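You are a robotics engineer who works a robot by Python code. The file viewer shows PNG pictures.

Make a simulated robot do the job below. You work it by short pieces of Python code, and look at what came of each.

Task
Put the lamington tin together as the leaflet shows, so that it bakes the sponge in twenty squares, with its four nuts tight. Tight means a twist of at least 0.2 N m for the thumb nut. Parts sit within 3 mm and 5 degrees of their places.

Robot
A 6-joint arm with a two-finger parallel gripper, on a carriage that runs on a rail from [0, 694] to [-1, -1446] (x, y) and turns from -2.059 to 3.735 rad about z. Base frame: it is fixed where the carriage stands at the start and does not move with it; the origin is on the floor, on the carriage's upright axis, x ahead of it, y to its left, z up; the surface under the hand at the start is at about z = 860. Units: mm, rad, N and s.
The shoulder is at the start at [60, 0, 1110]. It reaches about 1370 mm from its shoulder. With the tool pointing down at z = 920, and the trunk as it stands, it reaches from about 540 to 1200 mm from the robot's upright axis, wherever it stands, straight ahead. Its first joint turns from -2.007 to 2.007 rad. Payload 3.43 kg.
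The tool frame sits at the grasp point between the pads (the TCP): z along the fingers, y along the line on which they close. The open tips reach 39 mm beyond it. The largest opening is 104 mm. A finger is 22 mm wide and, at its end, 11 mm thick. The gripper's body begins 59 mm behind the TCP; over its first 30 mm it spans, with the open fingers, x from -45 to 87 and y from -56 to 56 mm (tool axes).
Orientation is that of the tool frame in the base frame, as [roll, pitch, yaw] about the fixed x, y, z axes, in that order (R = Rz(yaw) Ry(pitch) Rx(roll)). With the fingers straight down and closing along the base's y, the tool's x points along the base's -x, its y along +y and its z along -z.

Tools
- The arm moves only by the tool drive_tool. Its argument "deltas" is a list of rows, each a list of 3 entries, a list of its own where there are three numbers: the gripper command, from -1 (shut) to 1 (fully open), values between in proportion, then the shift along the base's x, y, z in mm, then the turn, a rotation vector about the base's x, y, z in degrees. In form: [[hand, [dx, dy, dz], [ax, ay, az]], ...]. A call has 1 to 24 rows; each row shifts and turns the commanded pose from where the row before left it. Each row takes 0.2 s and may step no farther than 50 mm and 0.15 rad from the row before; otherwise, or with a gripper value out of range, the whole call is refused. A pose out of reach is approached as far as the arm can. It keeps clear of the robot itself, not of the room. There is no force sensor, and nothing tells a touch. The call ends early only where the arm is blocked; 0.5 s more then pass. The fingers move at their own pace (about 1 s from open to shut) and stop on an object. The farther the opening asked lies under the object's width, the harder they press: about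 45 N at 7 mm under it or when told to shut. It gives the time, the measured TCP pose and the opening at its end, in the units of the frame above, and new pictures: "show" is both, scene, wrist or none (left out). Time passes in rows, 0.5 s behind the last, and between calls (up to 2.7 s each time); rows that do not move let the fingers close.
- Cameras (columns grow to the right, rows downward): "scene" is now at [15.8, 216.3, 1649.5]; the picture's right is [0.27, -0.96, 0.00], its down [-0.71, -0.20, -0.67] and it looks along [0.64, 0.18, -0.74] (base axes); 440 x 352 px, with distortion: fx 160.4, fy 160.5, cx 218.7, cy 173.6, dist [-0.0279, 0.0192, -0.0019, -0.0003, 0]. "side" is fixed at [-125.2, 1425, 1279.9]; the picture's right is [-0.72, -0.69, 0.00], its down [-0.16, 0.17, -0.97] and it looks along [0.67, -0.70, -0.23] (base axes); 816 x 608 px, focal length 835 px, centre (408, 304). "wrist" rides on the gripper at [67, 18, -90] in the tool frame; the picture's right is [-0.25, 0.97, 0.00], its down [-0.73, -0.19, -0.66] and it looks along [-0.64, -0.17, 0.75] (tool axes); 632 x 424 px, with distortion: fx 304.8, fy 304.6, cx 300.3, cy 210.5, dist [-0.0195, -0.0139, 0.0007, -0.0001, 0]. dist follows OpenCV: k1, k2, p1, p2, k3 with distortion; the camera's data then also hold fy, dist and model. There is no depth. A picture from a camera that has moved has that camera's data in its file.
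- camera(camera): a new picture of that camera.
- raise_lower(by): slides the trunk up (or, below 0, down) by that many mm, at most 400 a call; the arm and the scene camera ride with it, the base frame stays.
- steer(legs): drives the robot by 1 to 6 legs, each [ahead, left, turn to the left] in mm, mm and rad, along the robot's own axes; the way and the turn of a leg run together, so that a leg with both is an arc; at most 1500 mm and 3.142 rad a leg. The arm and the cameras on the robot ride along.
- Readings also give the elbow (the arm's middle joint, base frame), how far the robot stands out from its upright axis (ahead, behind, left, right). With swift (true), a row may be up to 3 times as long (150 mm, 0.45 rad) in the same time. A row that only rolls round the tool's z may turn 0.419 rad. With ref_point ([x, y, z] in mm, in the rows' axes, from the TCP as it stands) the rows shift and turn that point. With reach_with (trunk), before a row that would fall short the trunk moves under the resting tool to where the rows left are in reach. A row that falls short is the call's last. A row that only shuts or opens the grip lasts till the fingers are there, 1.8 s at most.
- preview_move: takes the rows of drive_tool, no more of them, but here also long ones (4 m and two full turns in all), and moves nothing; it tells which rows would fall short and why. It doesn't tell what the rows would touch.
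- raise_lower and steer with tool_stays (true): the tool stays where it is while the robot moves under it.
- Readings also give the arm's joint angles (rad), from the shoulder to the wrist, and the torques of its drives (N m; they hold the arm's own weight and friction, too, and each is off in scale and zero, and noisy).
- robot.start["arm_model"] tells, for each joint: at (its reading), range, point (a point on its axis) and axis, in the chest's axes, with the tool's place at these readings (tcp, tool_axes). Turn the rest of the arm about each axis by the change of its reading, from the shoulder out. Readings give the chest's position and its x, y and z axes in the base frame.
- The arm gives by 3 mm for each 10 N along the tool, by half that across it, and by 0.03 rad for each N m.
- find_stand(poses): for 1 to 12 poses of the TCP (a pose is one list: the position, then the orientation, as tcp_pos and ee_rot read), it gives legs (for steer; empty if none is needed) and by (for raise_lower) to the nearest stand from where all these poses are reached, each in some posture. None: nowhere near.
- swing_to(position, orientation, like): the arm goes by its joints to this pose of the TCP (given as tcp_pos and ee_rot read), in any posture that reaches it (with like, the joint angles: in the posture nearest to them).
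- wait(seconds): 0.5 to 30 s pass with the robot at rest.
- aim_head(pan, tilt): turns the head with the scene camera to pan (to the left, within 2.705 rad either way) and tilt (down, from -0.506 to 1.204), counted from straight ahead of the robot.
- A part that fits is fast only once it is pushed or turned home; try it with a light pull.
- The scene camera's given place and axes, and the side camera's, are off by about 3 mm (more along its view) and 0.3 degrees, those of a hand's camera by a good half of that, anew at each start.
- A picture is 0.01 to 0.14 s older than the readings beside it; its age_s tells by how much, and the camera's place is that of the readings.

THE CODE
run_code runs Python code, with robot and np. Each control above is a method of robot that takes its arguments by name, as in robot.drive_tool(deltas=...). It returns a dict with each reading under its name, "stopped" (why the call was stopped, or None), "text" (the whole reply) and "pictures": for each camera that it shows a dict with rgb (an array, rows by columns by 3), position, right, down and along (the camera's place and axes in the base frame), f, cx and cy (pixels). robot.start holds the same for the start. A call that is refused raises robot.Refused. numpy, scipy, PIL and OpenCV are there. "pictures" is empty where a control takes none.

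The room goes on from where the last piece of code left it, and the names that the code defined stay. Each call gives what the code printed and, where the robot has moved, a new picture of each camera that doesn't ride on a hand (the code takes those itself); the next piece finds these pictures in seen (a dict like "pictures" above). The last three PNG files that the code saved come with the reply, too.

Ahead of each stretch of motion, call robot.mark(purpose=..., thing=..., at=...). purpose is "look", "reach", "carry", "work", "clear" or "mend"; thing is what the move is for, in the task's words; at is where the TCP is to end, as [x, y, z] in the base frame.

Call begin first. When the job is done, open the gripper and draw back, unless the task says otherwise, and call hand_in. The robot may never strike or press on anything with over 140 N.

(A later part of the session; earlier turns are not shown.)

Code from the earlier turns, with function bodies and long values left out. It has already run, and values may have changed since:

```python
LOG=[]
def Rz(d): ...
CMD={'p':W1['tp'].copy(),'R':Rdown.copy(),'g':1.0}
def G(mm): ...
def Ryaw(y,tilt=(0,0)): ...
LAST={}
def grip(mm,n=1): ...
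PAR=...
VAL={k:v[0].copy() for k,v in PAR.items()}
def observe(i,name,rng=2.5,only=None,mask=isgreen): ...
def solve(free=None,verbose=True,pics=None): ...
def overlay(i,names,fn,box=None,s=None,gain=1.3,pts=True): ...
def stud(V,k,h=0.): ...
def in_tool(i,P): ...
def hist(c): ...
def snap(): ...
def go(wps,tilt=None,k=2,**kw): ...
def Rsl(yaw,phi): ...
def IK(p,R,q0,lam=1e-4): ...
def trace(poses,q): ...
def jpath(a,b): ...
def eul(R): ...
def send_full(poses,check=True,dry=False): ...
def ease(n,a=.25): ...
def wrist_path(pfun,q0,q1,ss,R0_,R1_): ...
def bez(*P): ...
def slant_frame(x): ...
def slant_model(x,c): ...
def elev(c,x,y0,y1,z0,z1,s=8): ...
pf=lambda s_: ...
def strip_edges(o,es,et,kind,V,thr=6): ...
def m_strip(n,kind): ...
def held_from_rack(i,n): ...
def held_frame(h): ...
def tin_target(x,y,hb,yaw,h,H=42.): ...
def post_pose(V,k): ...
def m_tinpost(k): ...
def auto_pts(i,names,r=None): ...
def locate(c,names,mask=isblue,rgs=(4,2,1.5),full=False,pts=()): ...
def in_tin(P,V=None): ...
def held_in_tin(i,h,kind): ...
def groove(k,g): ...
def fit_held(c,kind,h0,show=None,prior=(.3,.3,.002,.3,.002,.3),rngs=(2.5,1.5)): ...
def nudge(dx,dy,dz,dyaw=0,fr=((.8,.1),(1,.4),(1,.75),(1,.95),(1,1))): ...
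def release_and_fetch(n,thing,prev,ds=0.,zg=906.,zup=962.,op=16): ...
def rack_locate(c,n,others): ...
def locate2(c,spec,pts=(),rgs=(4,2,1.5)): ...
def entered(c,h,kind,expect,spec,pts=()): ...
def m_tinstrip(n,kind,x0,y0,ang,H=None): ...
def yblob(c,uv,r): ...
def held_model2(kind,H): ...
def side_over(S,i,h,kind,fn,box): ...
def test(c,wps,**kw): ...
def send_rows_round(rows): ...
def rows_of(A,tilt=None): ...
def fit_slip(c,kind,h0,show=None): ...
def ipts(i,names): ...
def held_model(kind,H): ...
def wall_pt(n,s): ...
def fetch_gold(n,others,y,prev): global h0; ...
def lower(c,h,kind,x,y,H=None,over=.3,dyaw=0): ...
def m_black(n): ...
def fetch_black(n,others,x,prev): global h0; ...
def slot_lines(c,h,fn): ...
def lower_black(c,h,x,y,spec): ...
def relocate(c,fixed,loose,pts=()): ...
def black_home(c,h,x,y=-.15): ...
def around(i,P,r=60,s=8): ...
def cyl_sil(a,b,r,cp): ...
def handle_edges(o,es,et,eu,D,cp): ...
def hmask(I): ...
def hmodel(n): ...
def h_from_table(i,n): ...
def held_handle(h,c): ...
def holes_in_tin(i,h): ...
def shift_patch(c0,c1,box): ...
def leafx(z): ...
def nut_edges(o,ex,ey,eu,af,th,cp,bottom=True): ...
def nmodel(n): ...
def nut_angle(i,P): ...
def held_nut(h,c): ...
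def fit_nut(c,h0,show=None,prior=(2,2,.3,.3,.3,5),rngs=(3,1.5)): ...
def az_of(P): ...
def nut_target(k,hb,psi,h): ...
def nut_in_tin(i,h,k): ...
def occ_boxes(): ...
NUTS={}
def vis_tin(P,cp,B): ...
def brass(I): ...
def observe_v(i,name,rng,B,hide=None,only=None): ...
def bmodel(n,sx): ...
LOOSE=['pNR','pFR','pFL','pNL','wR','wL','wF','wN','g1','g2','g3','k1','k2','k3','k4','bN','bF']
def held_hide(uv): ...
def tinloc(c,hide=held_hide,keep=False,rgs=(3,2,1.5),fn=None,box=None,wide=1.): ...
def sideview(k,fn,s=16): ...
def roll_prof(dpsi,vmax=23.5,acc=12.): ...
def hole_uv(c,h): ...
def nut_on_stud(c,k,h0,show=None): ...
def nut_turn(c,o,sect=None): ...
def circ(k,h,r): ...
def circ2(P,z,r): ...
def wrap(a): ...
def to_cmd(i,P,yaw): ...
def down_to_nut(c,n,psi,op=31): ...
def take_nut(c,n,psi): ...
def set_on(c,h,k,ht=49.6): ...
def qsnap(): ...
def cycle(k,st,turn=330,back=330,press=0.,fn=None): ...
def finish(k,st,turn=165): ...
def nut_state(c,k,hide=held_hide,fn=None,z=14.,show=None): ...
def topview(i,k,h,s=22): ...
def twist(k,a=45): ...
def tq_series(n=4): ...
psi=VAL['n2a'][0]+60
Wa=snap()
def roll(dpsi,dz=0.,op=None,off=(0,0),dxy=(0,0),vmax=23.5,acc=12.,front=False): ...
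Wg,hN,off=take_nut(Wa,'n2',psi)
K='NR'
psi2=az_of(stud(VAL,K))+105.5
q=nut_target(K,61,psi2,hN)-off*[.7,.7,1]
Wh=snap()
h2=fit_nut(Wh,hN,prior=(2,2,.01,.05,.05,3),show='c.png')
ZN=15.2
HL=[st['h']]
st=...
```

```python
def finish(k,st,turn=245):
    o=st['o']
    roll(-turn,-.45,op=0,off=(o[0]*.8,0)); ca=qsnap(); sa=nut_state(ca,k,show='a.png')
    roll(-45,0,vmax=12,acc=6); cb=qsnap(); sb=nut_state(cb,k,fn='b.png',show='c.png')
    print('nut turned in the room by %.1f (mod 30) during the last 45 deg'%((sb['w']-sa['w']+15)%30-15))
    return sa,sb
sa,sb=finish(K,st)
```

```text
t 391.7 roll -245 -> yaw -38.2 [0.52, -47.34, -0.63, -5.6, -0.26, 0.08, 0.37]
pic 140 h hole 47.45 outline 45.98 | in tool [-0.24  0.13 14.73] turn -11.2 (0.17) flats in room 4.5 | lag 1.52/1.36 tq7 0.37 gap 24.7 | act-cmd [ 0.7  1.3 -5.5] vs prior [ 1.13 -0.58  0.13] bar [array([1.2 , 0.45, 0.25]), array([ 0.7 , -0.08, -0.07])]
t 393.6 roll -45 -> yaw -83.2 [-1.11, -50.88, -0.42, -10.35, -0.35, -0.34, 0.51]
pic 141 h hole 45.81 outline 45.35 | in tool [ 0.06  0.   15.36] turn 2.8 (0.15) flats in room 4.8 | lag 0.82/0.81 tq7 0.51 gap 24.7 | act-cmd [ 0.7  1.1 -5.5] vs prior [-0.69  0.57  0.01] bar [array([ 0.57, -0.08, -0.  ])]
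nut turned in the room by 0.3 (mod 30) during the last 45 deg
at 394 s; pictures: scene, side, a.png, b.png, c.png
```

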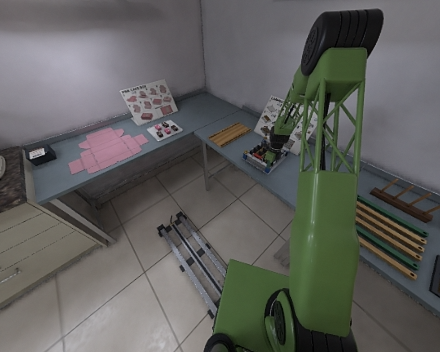

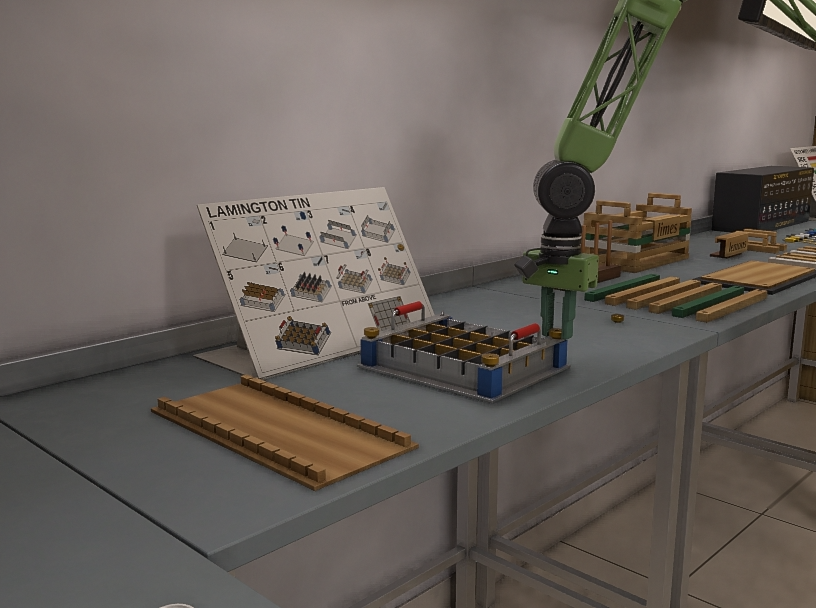

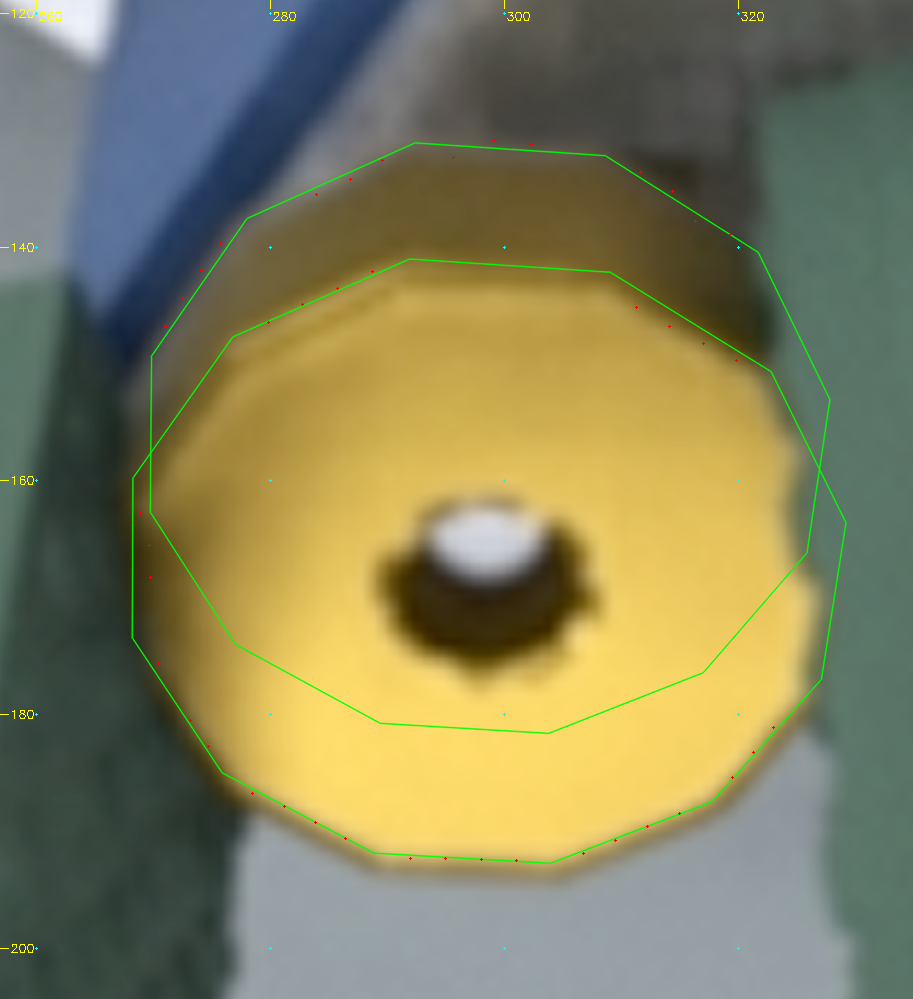

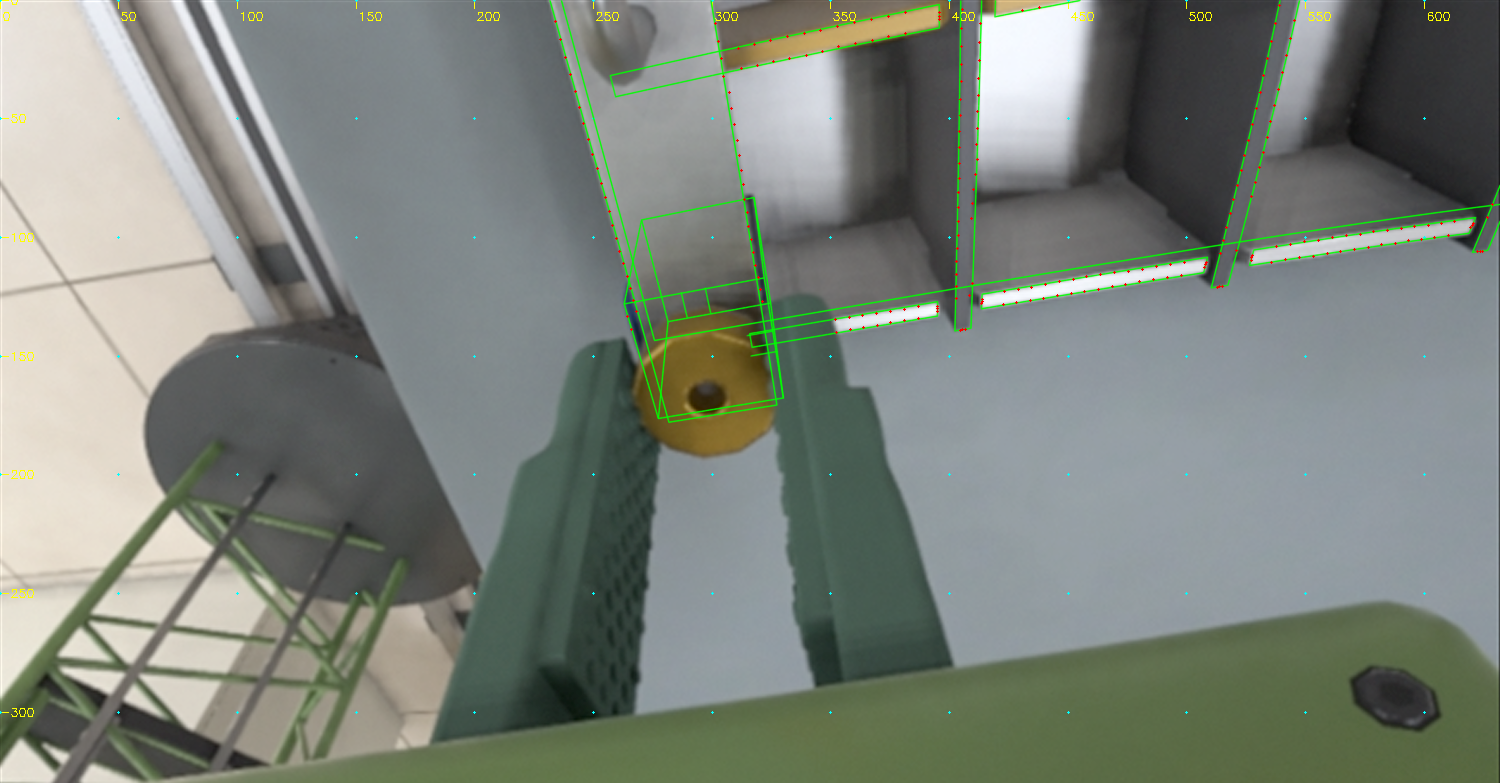

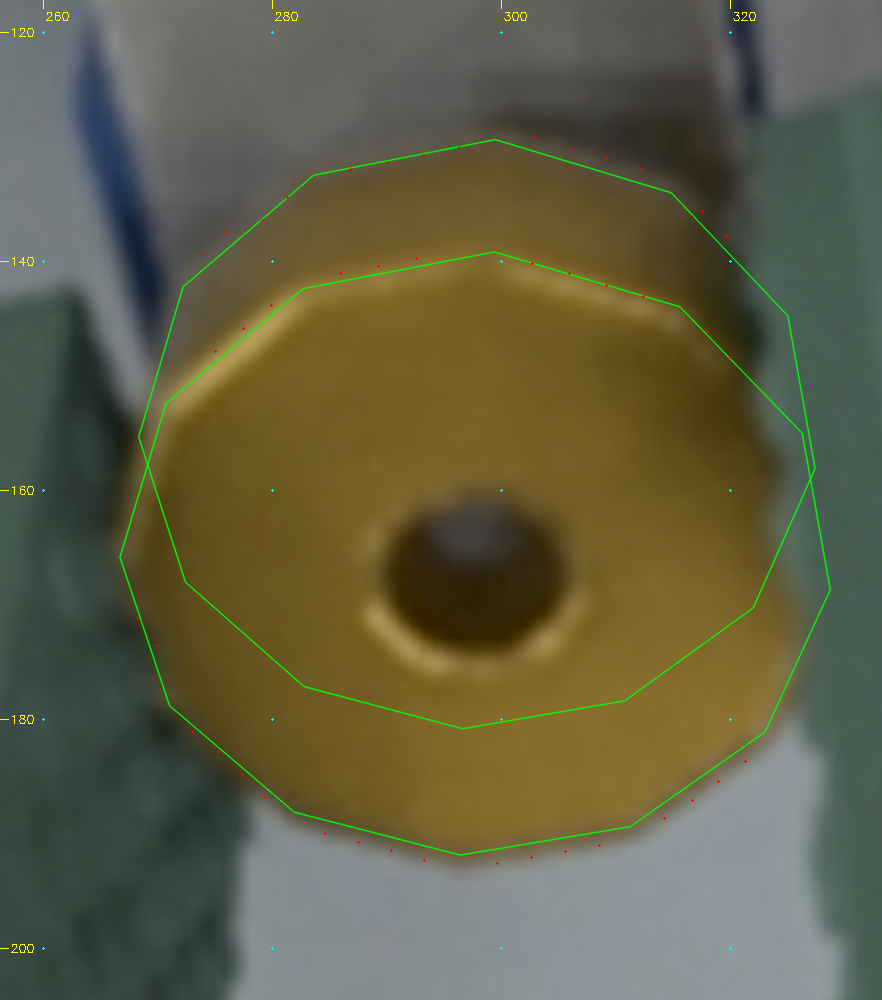

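```python
NUTS['NR']=(49.5,59.)
robot.mark(purpose='clear',thing='thumb nut',at=[CMD['p'][0],CMD['p'][1],975])
grip(33)
OFFN=np.array([.8,1.,-4.5])
N=VAL['n4']; psi=VAL['n4a'][0]+30
robot.mark(purpose='reach',thing='thumb nut',at=[N[0],N[1],888])
P=np.array([N[0],N[1],0])-OFFN
go([(CMD['p'][0],CMD['p'][1],985,CMD['yaw']+8,34,25),(P[0],P[1],960,psi-8,34),(P[0],P[1],915,psi,34,20)],rad=[18,22])
Wa=snap()
for rg in(4,2,1.5):
    observe(Wa['id'],'Nn4',rg); auto_pts(Wa['id'],['n4']); solve(free=['c%d'%Wa['id'],'n4a'],pics=[Wa['id']],verbose=False)
hist(Wa); print(VAL['n4a'],in_tool(Wa['id'],[N[0],N[1],VAL['nd'][2]]),VAL['c%d'%Wa['id']]-PAR['c%d'%Wa['id']][0])
overlay(Wa['id'],['Nn4'],'a.png',(200,60,400,220))
```

```text
1 rows; cmd [610.41 317.04 944.82] yaw -83.24
t 394.8 tcp [611.0, 317.8, 941.3] yaw -83.46 tilt [0.05 0.04 0.  ] gap 32.4 stop None tq [-1.99, -47.02, -1.41, -9.71, -0.39, -0.35, -0.13]
21 rows; cmd [698.3  -27.26 915.  ] yaw 43.86
t 399.3 tcp [698.0, -26.7, 909.5] yaw 43.69 tilt [0.03 0.1  0.  ] gap 33.8 stop None tq [-2.49, -44.33, -1.24, -5.65, -0.53, -0.26, -0.43]
q [0.351, 0.787, 0.0, 2.138, 0.0, 0.218, -0.534] FK-cmd [-0.11  1.5  -4.59] -0.35 [-0.02  0.08]
pic 142 tool by cam [699.21 -25.06 909.73] yaw 43.58 tilt [-0.02  0.05 -0.  ]
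actual-cmd [ 0.69  0.59 -4.45 -0.23  0.01  0.08]
[15.77] [-0.4   0.18 38.14] [ 0.38 -0.8   0.93  0.01  0.   -0.  ]
at 399 s; pictures: scene, side, a.png
```

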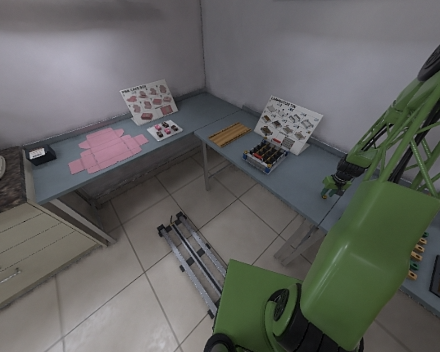

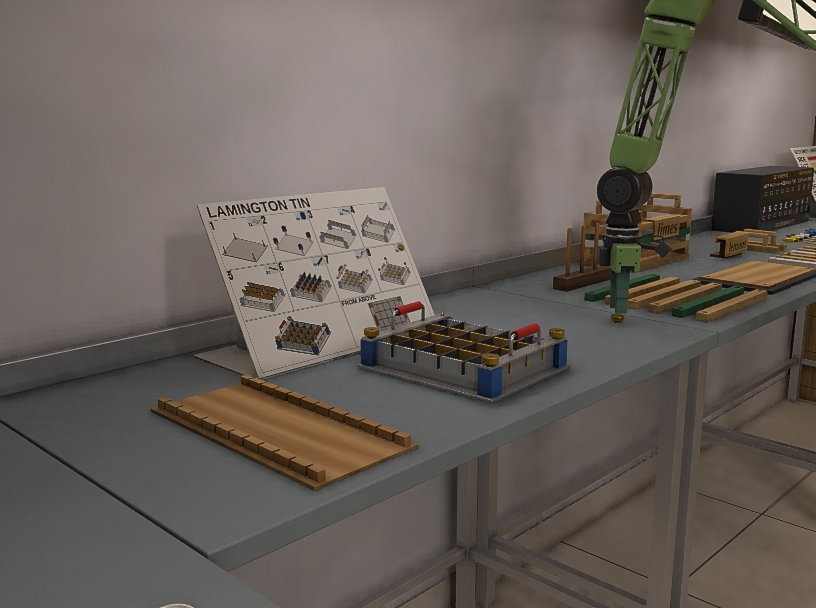

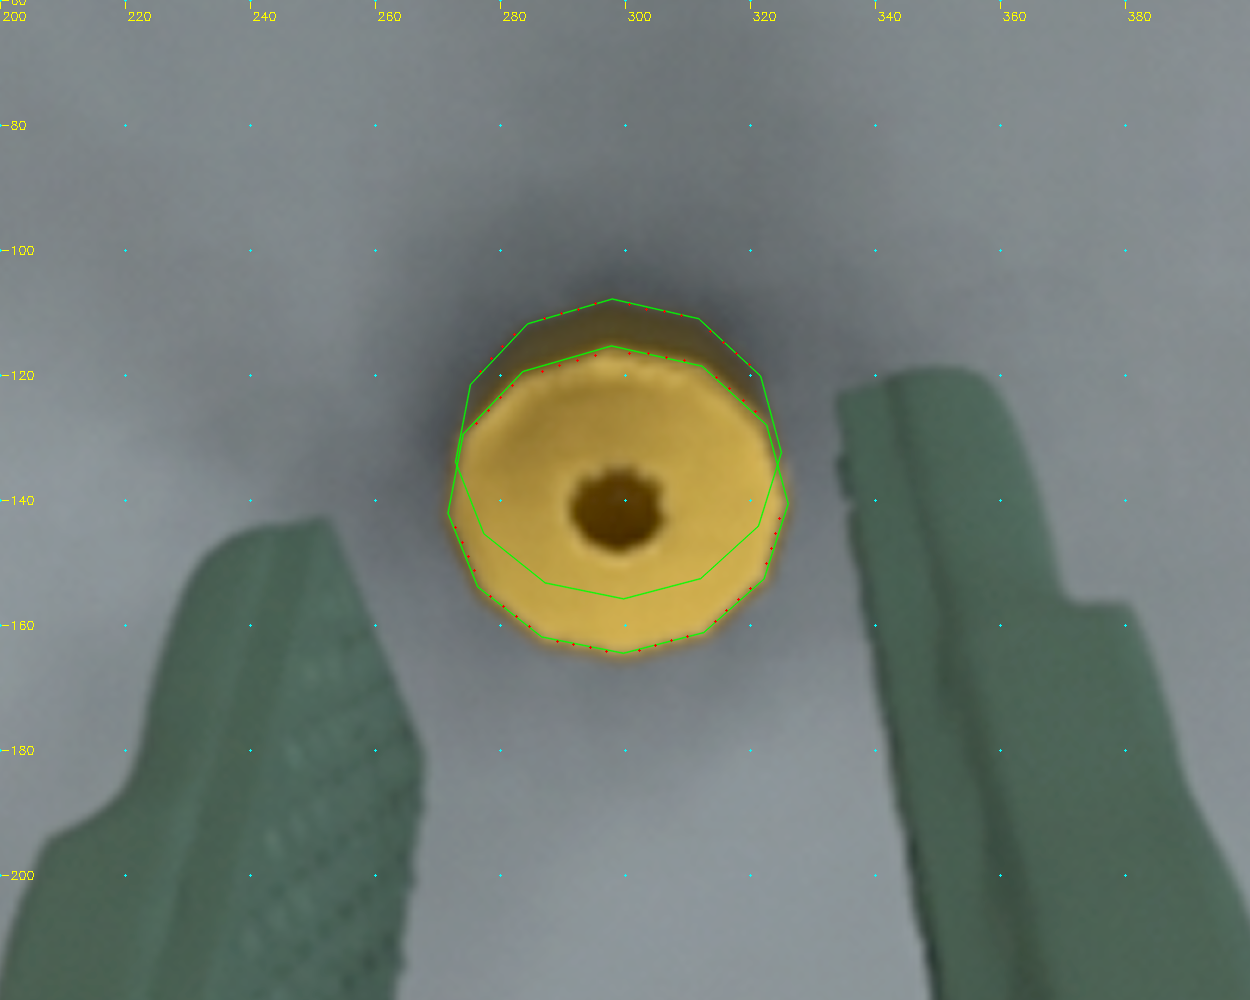

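```python
psi=VAL['n4a'][0]+30
Wg,hN,off=take_nut(Wa,'n4',psi)
K='FR'; psi2=az_of(stud(VAL,K))+105.5; q=nut_target(K,61,psi2,hN)-off*[.7,.7,1]; print(psi2,q)
robot.mark(purpose='carry',thing='thumb nut',at=list(stud(VAL,K,78)))
go([(CMD['p'][0]+2,CMD['p'][1]+5,950,CMD['yaw']+8,None,25),(q[0],q[1],982,psi2-2,None),(q[0],q[1],q[2],psi2,None,12)],rad=[28,14])
Wh=snap(); tinloc(Wh,fn='b.png'); print(tinloc.parts)
h2=fit_nut(Wh,hN,prior=(2,2,.01,.05,.05,3),show='c.png'); print(hole_uv(Wg,hN),hole_uv(Wh,hN)); print(nut_in_tin(Wh['id'],hN,K),nut_in_tin(Wh['id'],h2,K))
```

```text
5 rows; cmd [698.62 -27.06 892.16] yaw 46.00
t 400.7 tcp [698.5, -26.2, 888.6] yaw 45.70 tilt [-0.02  0.15 -0.  ] gap 31.9 stop None tq [-1.61, -44.97, -1.28, -3.19, -0.55, -0.43, -0.27]
q [0.351, 0.82, 0.0, 2.138, -0.002, 0.187, -0.572] FK-cmd [-0.7   1.15 -3.71] -0.20 [-0.07  0.19]
pic 143 tool by cam [698.6  -26.6  888.23] yaw 45.69 tilt [0.01 0.08 0.  ]
{'Nn4': (56, 0.24), 'n4': (2, 0.13)} sd [0.09 0.06 0.17 0.06 0.06 0.06]
actual-cmd [ 0.78  0.07 -3.39 -0.31  0.01  0.12]
before closing [-0.33  0.7  16.36]
1 rows; cmd [698.62 -27.06 892.16] yaw 46.00
t 401.4 tcp [698.6, -26.2, 888.4] yaw 45.70 tilt [-0.02  0.15 -0.  ] gap 25.3 stop None tq [-1.22, -45.74, -1.58, -4.85, -0.54, -0.47, -0.39]
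pic 144 tool by cam [698.7  -26.6  888.02] yaw 45.69 tilt [ 0.01  0.08 -0.  ]
fit [-0.26  0.13 16.06  0.01  0.01 -0.06] n 51 med res 0.18
138.05344808021425 [845.59 333.63 959.04]
18 rows; cmd [845.59 333.63 959.04] yaw 138.05
t 405.4 tcp [845.9, 336.0, 955.8] yaw 137.83 tilt [-0.26 -0.23 -0.  ] gap 25.3 stop None tq [-0.72, -55.01, -1.36, -15.89, -0.54, -0.52, -0.37]
q [0.005, 0.96, 0.0, 1.414, -0.003, 0.766, -1.831] FK-cmd [-0.81  2.64 -4.67] -0.28 [-0.05 -0.14]
pic 145 tool by cam [846.79 336.26 955.64] yaw 137.86 tilt [ 0.02 -0.12  0.  ]
{'plate': (185, 0.21), 'pNR': (20, 0.11), 'pFR': (63, 0.08), 'pFL': (24, 0.28), 'wR': (108, 0.1), 'g1': (58, 0.1), 'g2': (46, 0.07), 'k1': (60, 0.29), 'k2': (36, 0.17), 'k3': (43, 0.13), 'k4': (5, 0.14), 'bF': (14, 0.23)} sd [0.1  0.14 0.15 0.05 0.04 0.04]
actual-cmd [ 1.12  1.89 -4.39 -0.21 -0.15 -0.11] vs prior [ 0.37 -0.61 -1.06 -0.03  0.07  0.  ]
{'pNR': array([0.26, 0.09, 0.13]), 'pFR': array([ 0.37,  0.38, -0.31]), 'pFL': array([ 0.44, -0.01, -0.57]), 'wR': array([0.41, 0.1 , 0.09]), 'g1': array([-0.04,  0.1 ,  0.16]), 'g2': array([-0.07,  0.03,  0.14]), 'k1': array([-0.91,  0.46,  0.03]), 'k2': array([-0.96,  0.33,  0.07]), 'k3': array([0.72, 0.7 , 0.01]), 'k4': array([0.04, 0.08, 0.11]), 'bF': array([0.48, 0.66, 0.5 ])}
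fit [-0.53  0.13 16.06  0.01 -0.    2.11] n 52 med res 0.35
[298.12 167.29] [298.38 167.34]
[ 0.75  1.72 60.  ] [ 0.56  1.92 60.  ]
at 405 s; pictures: scene, side, a.png, b.png, c.png
```

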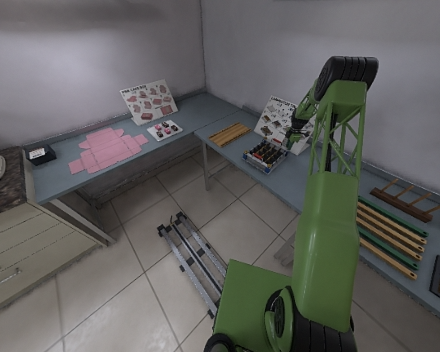

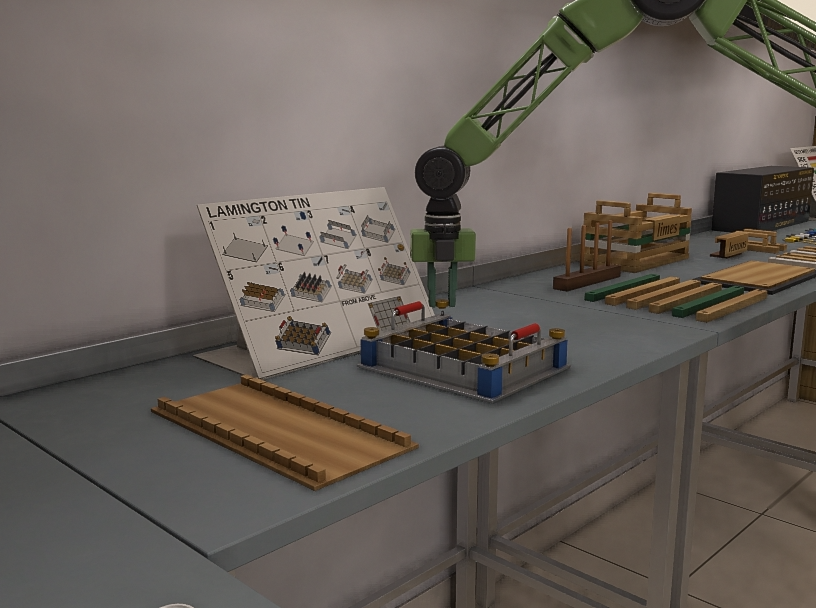

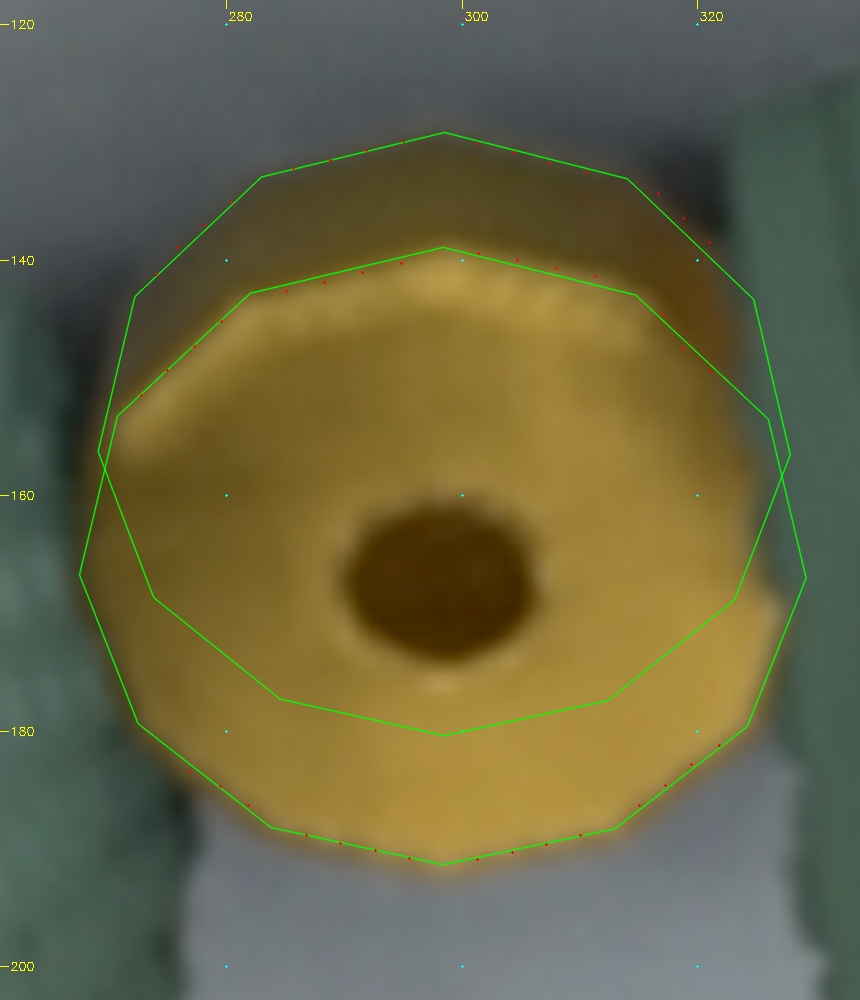

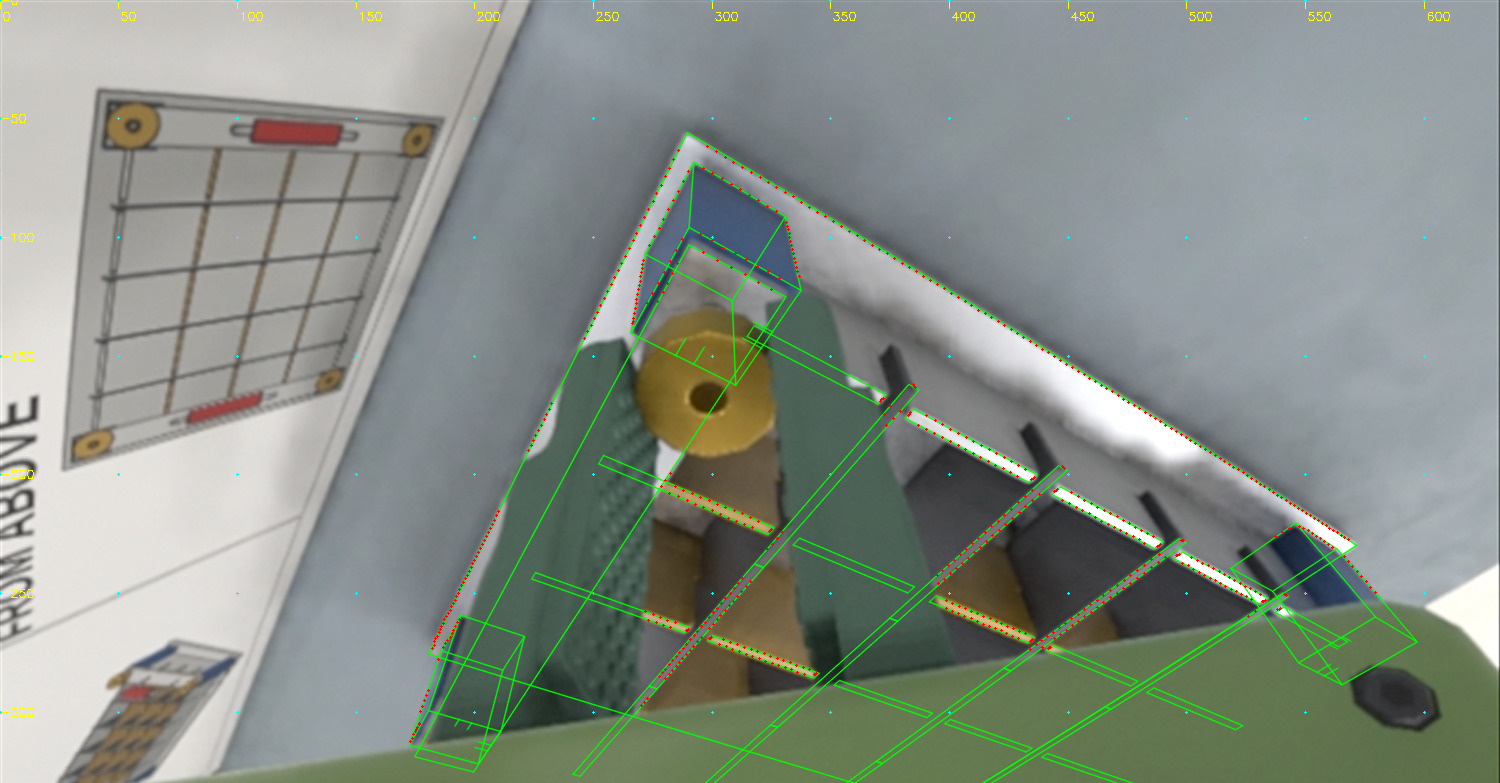

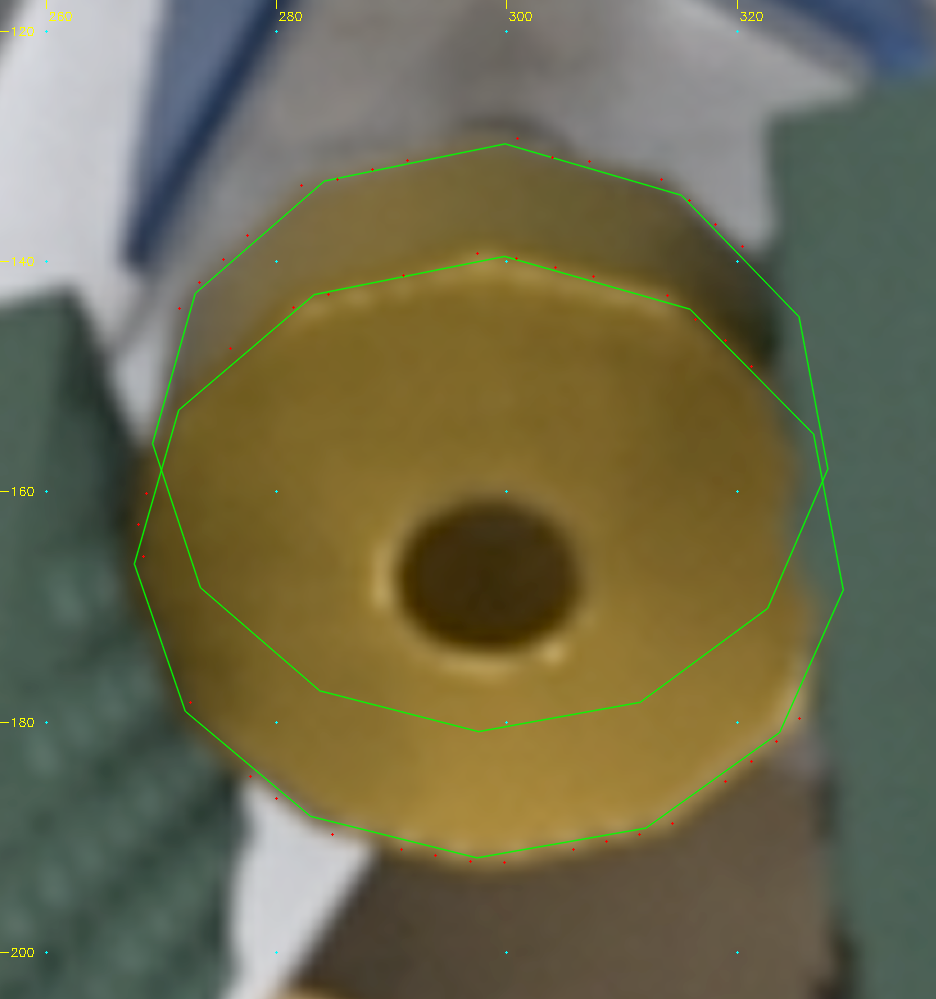

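```python
W1,st=set_on(Wh,(hN+h2)/2,K)
assert 50<st['h']<51.9
robot.mark(purpose='work',thing='thumb nut',at=list(stud(VAL,K,74.4)))
HL=[st['h']]
st=cycle(K,st,turn=270,back=330,press=.5,fn='b.png'); HL.append(st['h']); print(np.round(HL,2))
```

```text
7 rows; cmd [845.06 331.77 948.64] yaw 138.05
t 406.9 tcp [846.0, 333.6, 944.1] yaw 137.83 tilt [-0.13 -0.19 -0.  ] gap 24.5 stop None tq [-0.48, -54.45, -0.87, -14.89, -0.74, -0.56, -0.35]
q [0.007, 0.967, 0.0, 1.421, -0.002, 0.75, -1.834] FK-cmd [-0.43  2.33 -3.33] -0.26 [ 0.05 -0.21]
pic 146 tool by cam [846.83 332.63 946.07] yaw 137.81 tilt [ 0.04 -0.12  0.  ]
pic 146 h hole 51.20 outline 51.35 | in tool [-0.3   0.31 14.44] turn 9.3 (0.16) flats in room 8.6 | lag -0.13/-0.22 tq7 -0.35 gap 24.5 | act-cmd [ 1.2  2.  -4.3] vs prior [-0.14  0.69  0.1 ] bar [array([ 0.98,  0.45, -0.19])]
held [ 0.11  0.19 49.73] [298.79 168.74]
t 410.5 roll -270 -> yaw -131.9 [2.06, -52.85, -1.77, -15.23, -0.86, -0.52, -0.3]
pic 147 h hole 50.29 outline 50.51 | in tool [-0.33  0.25 14.53] turn 9.6 (0.17) flats in room 8.6 | lag 0.10/0.02 tq7 -0.30 gap 23.9 | act-cmd [ 0.9  1.9 -3.8] vs prior [ 0.56 -0.72  0.09] bar [array([0.47, 0.45, 0.17]), array([ 1.06, -0.08, -0.05])]
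t 415.3 roll 330 -> yaw 198.1 [-1.03, -53.73, -0.44, -14.78, -0.39, -0.36, -0.12]
pic 148 h hole 50.11 outline 50.15 | in tool [ 0.42 -1.45 16.37] turn 10.1 (0.18) flats in room 8.1 | lag 0.14/0.05 tq7 -0.12 gap 32.2 | act-cmd [ 1.   0.6 -4.3] vs prior [0.54 0.28 0.11] bar [array([0.45, 0.45, 0.25])]
[51.35 50.15]
at 415 s; pictures: scene, side, b.png
```

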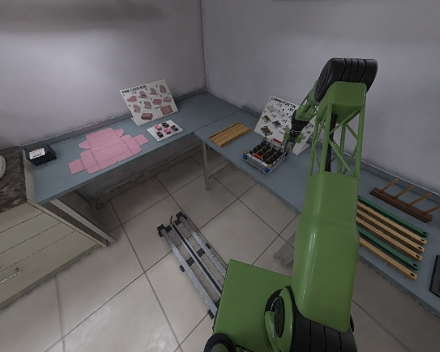

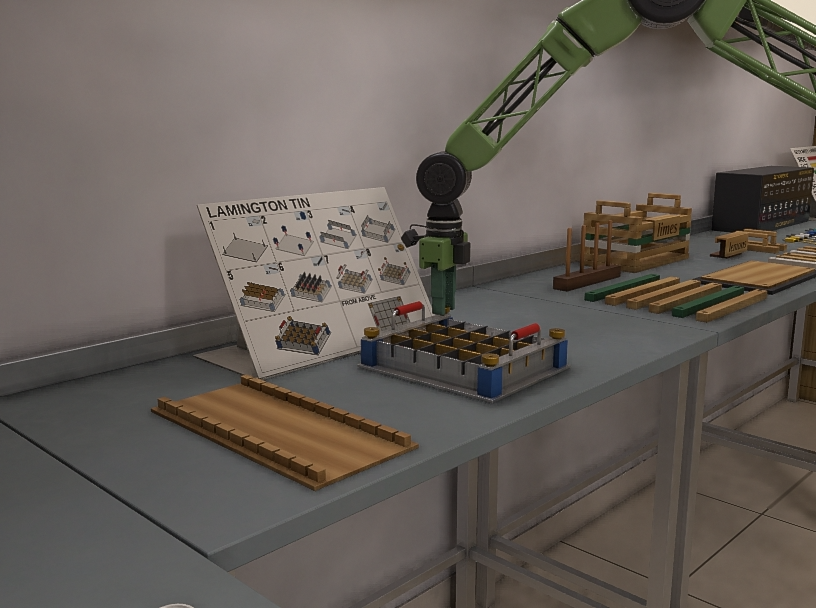

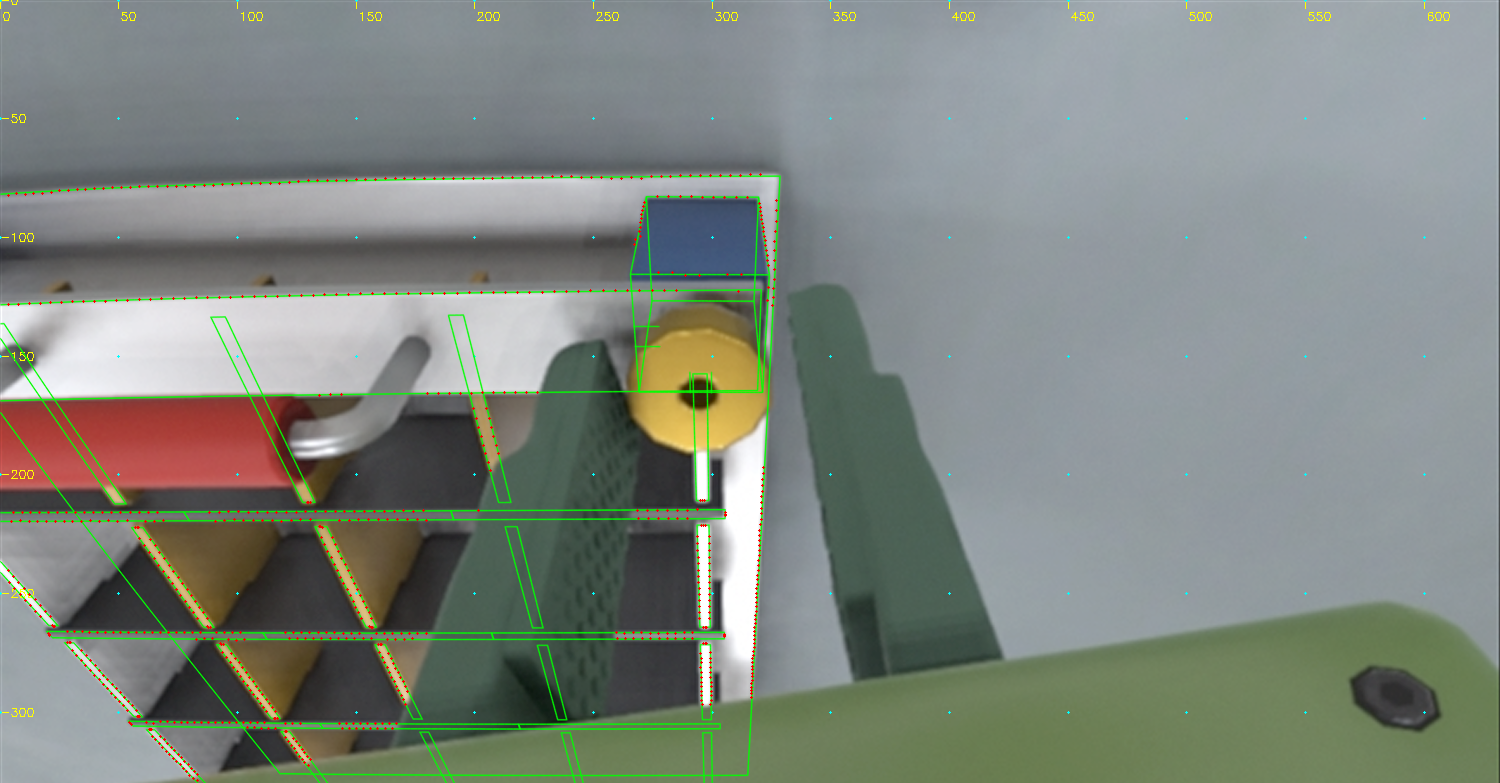

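```python
def roll(dpsi,dz=0.,op=None,off=(0,0),dxy=(0,0),vmax=23.5,acc=12.,front=False,early=(0,0)):
    fr=roll_prof(dpsi,vmax,acc); p0=CMD['p'].copy(); y0=CMD['yaw']; g=float(np.clip(CMD['g'] if op is None else G(op),-1,1)); o=np.r_[off,0]
    rows=[]; p=p0.copy(); y=y0
    if op is not None and abs(g-CMD['g'])>1e-3: rows.append([round(g,4),[0.,0.,0.],[0.,0.,0.]])
    for j,f in enumerate(fr):
        yy=y0+round(dpsi*f,1); fz=min(1,(j+1)/3) if front else f
        pp=p0+np.round(Ryaw(y0)@o-Ryaw(yy)@o+np.r_[np.array(dxy)*f+np.array(early)*min(1,(j+1)/2),dz*fz],1)
        rows.append([round(g,4),[round(float(x),1) for x in pp-p],[0.,0.,round(float(yy-y),1)]]); p=pp; y=yy
    t=robot.preview_move(deltas=rows)['text']
    if 'every row' not in t: raise RuntimeError(t)
    r=robot.drive_tool(deltas=rows); LAST['r']=r
    if r['stopped']: print('STOPPED',r['text']); raise RuntimeError('stopped')
    CMD.update(p=p,R=Rz(y-y0)@CMD['R'],yaw=y,g=g); print('t %.1f roll %.0f -> yaw %.1f'%(r['t'],dpsi,y),r['joint torques'])
    return r
def cycle(k,st,turn=330,back=330,press=0.,fn=None):
    o=st['o']; p0=CMD['p'].copy(); y0=CMD['yaw']; drop=turn/360
    roll(-turn,-drop-press,op=0,off=(o[0]*.8,0),early=(Ryaw(y0)@[0,(o[1]-.3)*.7,0])[:2])
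    ca=qsnap(); sa=nut_state(ca,k)
    want=p0+Ryaw(y0)@[o[0],o[1]-.3,0]*.6+[0,0,-drop+np.clip((ZN-o[2])*.7,-1,2)+press*2]
    d=want-CMD['p']
    roll(back,d[2],op=32,dxy=d[:2],front=True)
    cb=qsnap(); sb=nut_state(cb,k,fn=fn); sb['c']=cb; sb['ca']=ca; sb['sa']=sa
    return sb
for j in range(3):
    st=cycle(K,st,fn='b.png'); HL.append(st['h'])
    if not(.55<HL[-2]-HL[-1]<1.3 and np.abs(st['o'][:2]-[0,.3]).max()<2): print('check'); break
print(np.round(HL,2))
```

```text
t 420.3 roll -330 -> yaw -131.9 [-1.68, -55.93, -1.41, -17.13, -0.67, -0.99, -0.41]
pic 149 h hole 49.31 outline 49.56 | in tool [ 0.88  0.26 15.42] turn 9.8 (0.15) flats in room 8.2 | lag -0.08/-0.15 tq7 -0.41 gap 25.5 | act-cmd [ 0.5  0.4 -5. ] vs prior [ 0.75 -0.32  0.07] bar [array([0.48, 0.45, 0.16]), array([ 1.05, -0.08, -0.05])]
t 425.0 roll 330 -> yaw 198.1 [-2.02, -55.27, -1.33, -14.44, -0.36, -0.53, 0.11]
pic 150 h hole 49.81 outline 49.84 | in tool [-0.11  0.32 15.76] turn 9.6 (0.18) flats in room 8.3 | lag -0.18/0.05 tq7 0.11 gap 32.1 | act-cmd [ 1.1  1.4 -3.5] vs prior [ 0.57 -0.   -0.2 ] bar [array([0.09, 0.45, 0.27])]
check
[51.35 50.15 49.84]
at 425 s; pictures: scene, side, b.png
```

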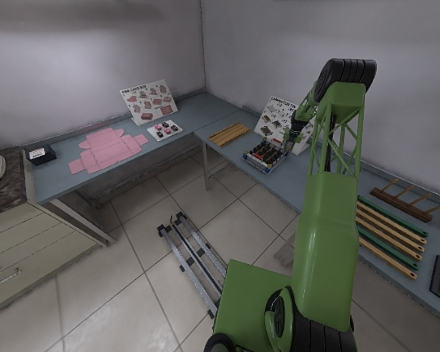

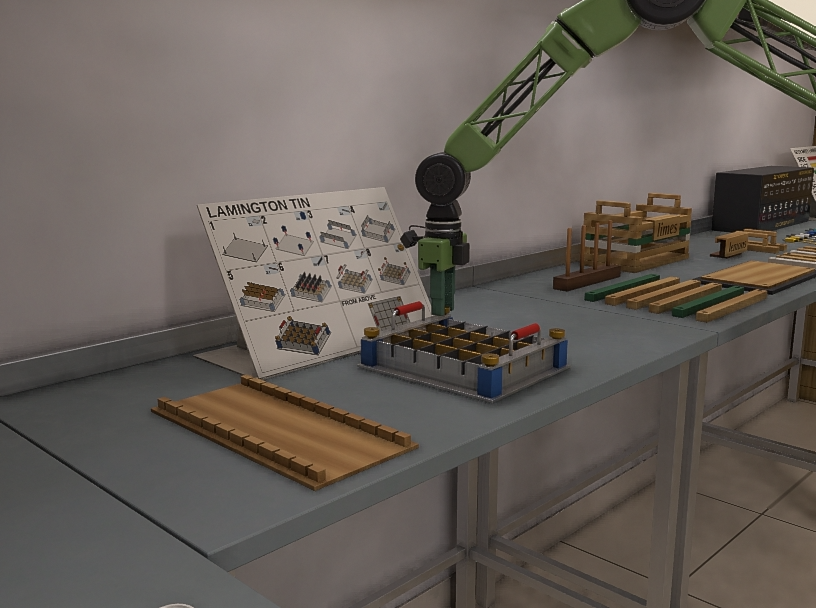

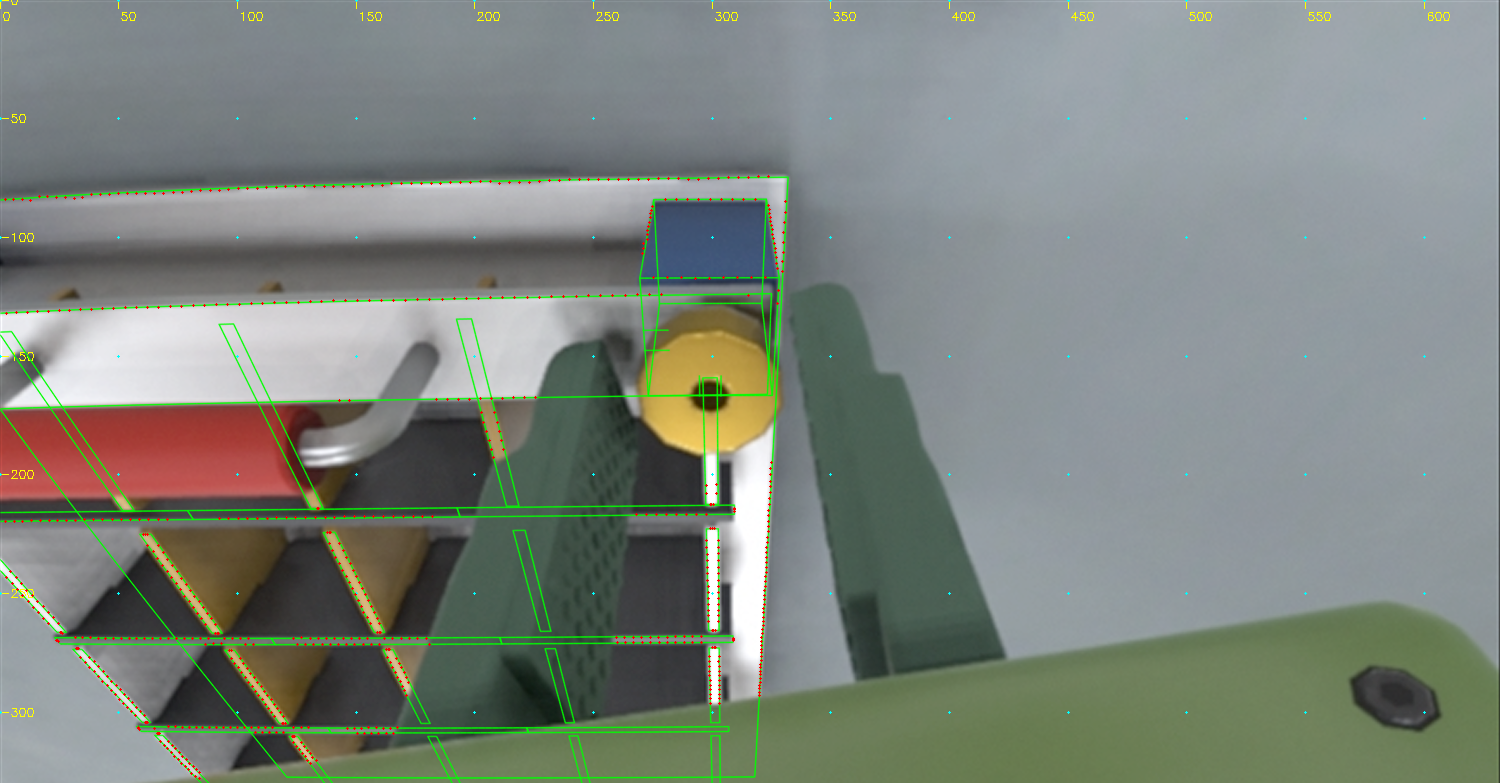

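```python
LOOSE_ALL=list(LOOSE); LOOSE=[n for n in LOOSE_ALL if n[0]!='k']
s_a=nut_state(LOG[148],K); st=nut_state(LOG[150],K); HL[-2:]=[s_a['h'],st['h']]
assert .6<HL[-2]-HL[-1]<1.25
for j in range(2):
    st=cycle(K,st,fn='b.png'); HL.append(st['h'])
    if not(.55<HL[-2]-HL[-1]<1.3 and np.abs(st['o'][:2]-[0,.3]).max()<2): print('check'); break
print(np.round(HL,2))
```

```text
pic 148 h hole 50.32 outline 50.36 | in tool [ 0.38 -1.47 16.44] turn 10.1 (0.19) flats in room 8.1 | lag 0.16/0.05 tq7 -0.12 gap 32.2 | act-cmd [ 1.1  0.3 -4. ] vs prior [0.59 0.   0.12] bar [array([0.3 , 0.45, 0.26])]
pic 150 h hole 49.46 outline 49.47 | in tool [-0.34  0.21 16.15] turn 9.5 (0.18) flats in room 8.4 | lag -0.17/0.05 tq7 0.11 gap 32.1 | act-cmd [ 1.3  1.2 -3.5] vs prior [ 0.83 -0.17 -0.2 ] bar [array([0.27, 0.45, 0.29])]
t 429.9 roll -330 -> yaw -131.9 [-2.39, -56.04, -0.16, -18.74, -0.41, -0.93, -0.65]
pic 151 h hole 48.56 outline 48.84 | in tool [-0.16  0.3  15.43] turn 10.4 (0.15) flats in room 7.5 | lag -0.11/-0.21 tq7 -0.65 gap 25.7 | act-cmd [ 1.1  0.8 -4. ] vs prior [-0.09  0.24  0.13] bar [array([0.38, 0.45, 0.17]), array([ 0.69, -0.08, -0.01])]
t 434.7 roll 330 -> yaw 198.1 [-0.47, -54.86, -1.41, -14.54, -0.48, -0.59, -0.37]
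pic 152 h hole 48.65 outline 48.60 | in tool [-0.84  0.31 14.06] turn 10.2 (0.18) flats in room 7.9 | lag 0.08/-0.01 tq7 -0.37 gap 32.5 | act-cmd [ 1.9  1.3 -4.9] vs prior [0.86 0.08 0.11] bar [array([0.29, 0.45, 0.29])]
t 440.1 roll -330 -> yaw -131.9 [-0.98, -60.11, -0.46, -17.97, -0.48, -0.66, -0.36]
pic 153 h hole 47.76 outline 47.92 | in tool [-0.71  0.29 13.65] turn 8.6 (0.14) flats in room 9.5 | lag 0.00/-0.04 tq7 -0.36 gap 23.9 | act-cmd [ 1.7  1.1 -5.1] vs prior [ 0.13  0.77 -0.  ] bar [array([0.39, 0.45, 0.16]), array([ 0.79, -0.08, -0.03])]
t 445.6 roll 330 -> yaw 198.1 [-1.15, -56.87, -1.84, -14.21, -0.49, -0.21, -0.26]
pic 154 h hole 47.69 outline 47.72 | in tool [-0.11  0.66 15.22] turn 9.2 (0.16) flats in room 8.8 | lag -0.10/-0.29 tq7 -0.26 gap 31.8 | act-cmd [ 1.7  1.6 -4.5] vs prior [ 0.23 -0.69  0.12] bar [array([0.3 , 0.45, 0.3 ])]
[51.35 50.36 49.47 48.6  47.72]
at 446 s; pictures: scene, side, b.png
```

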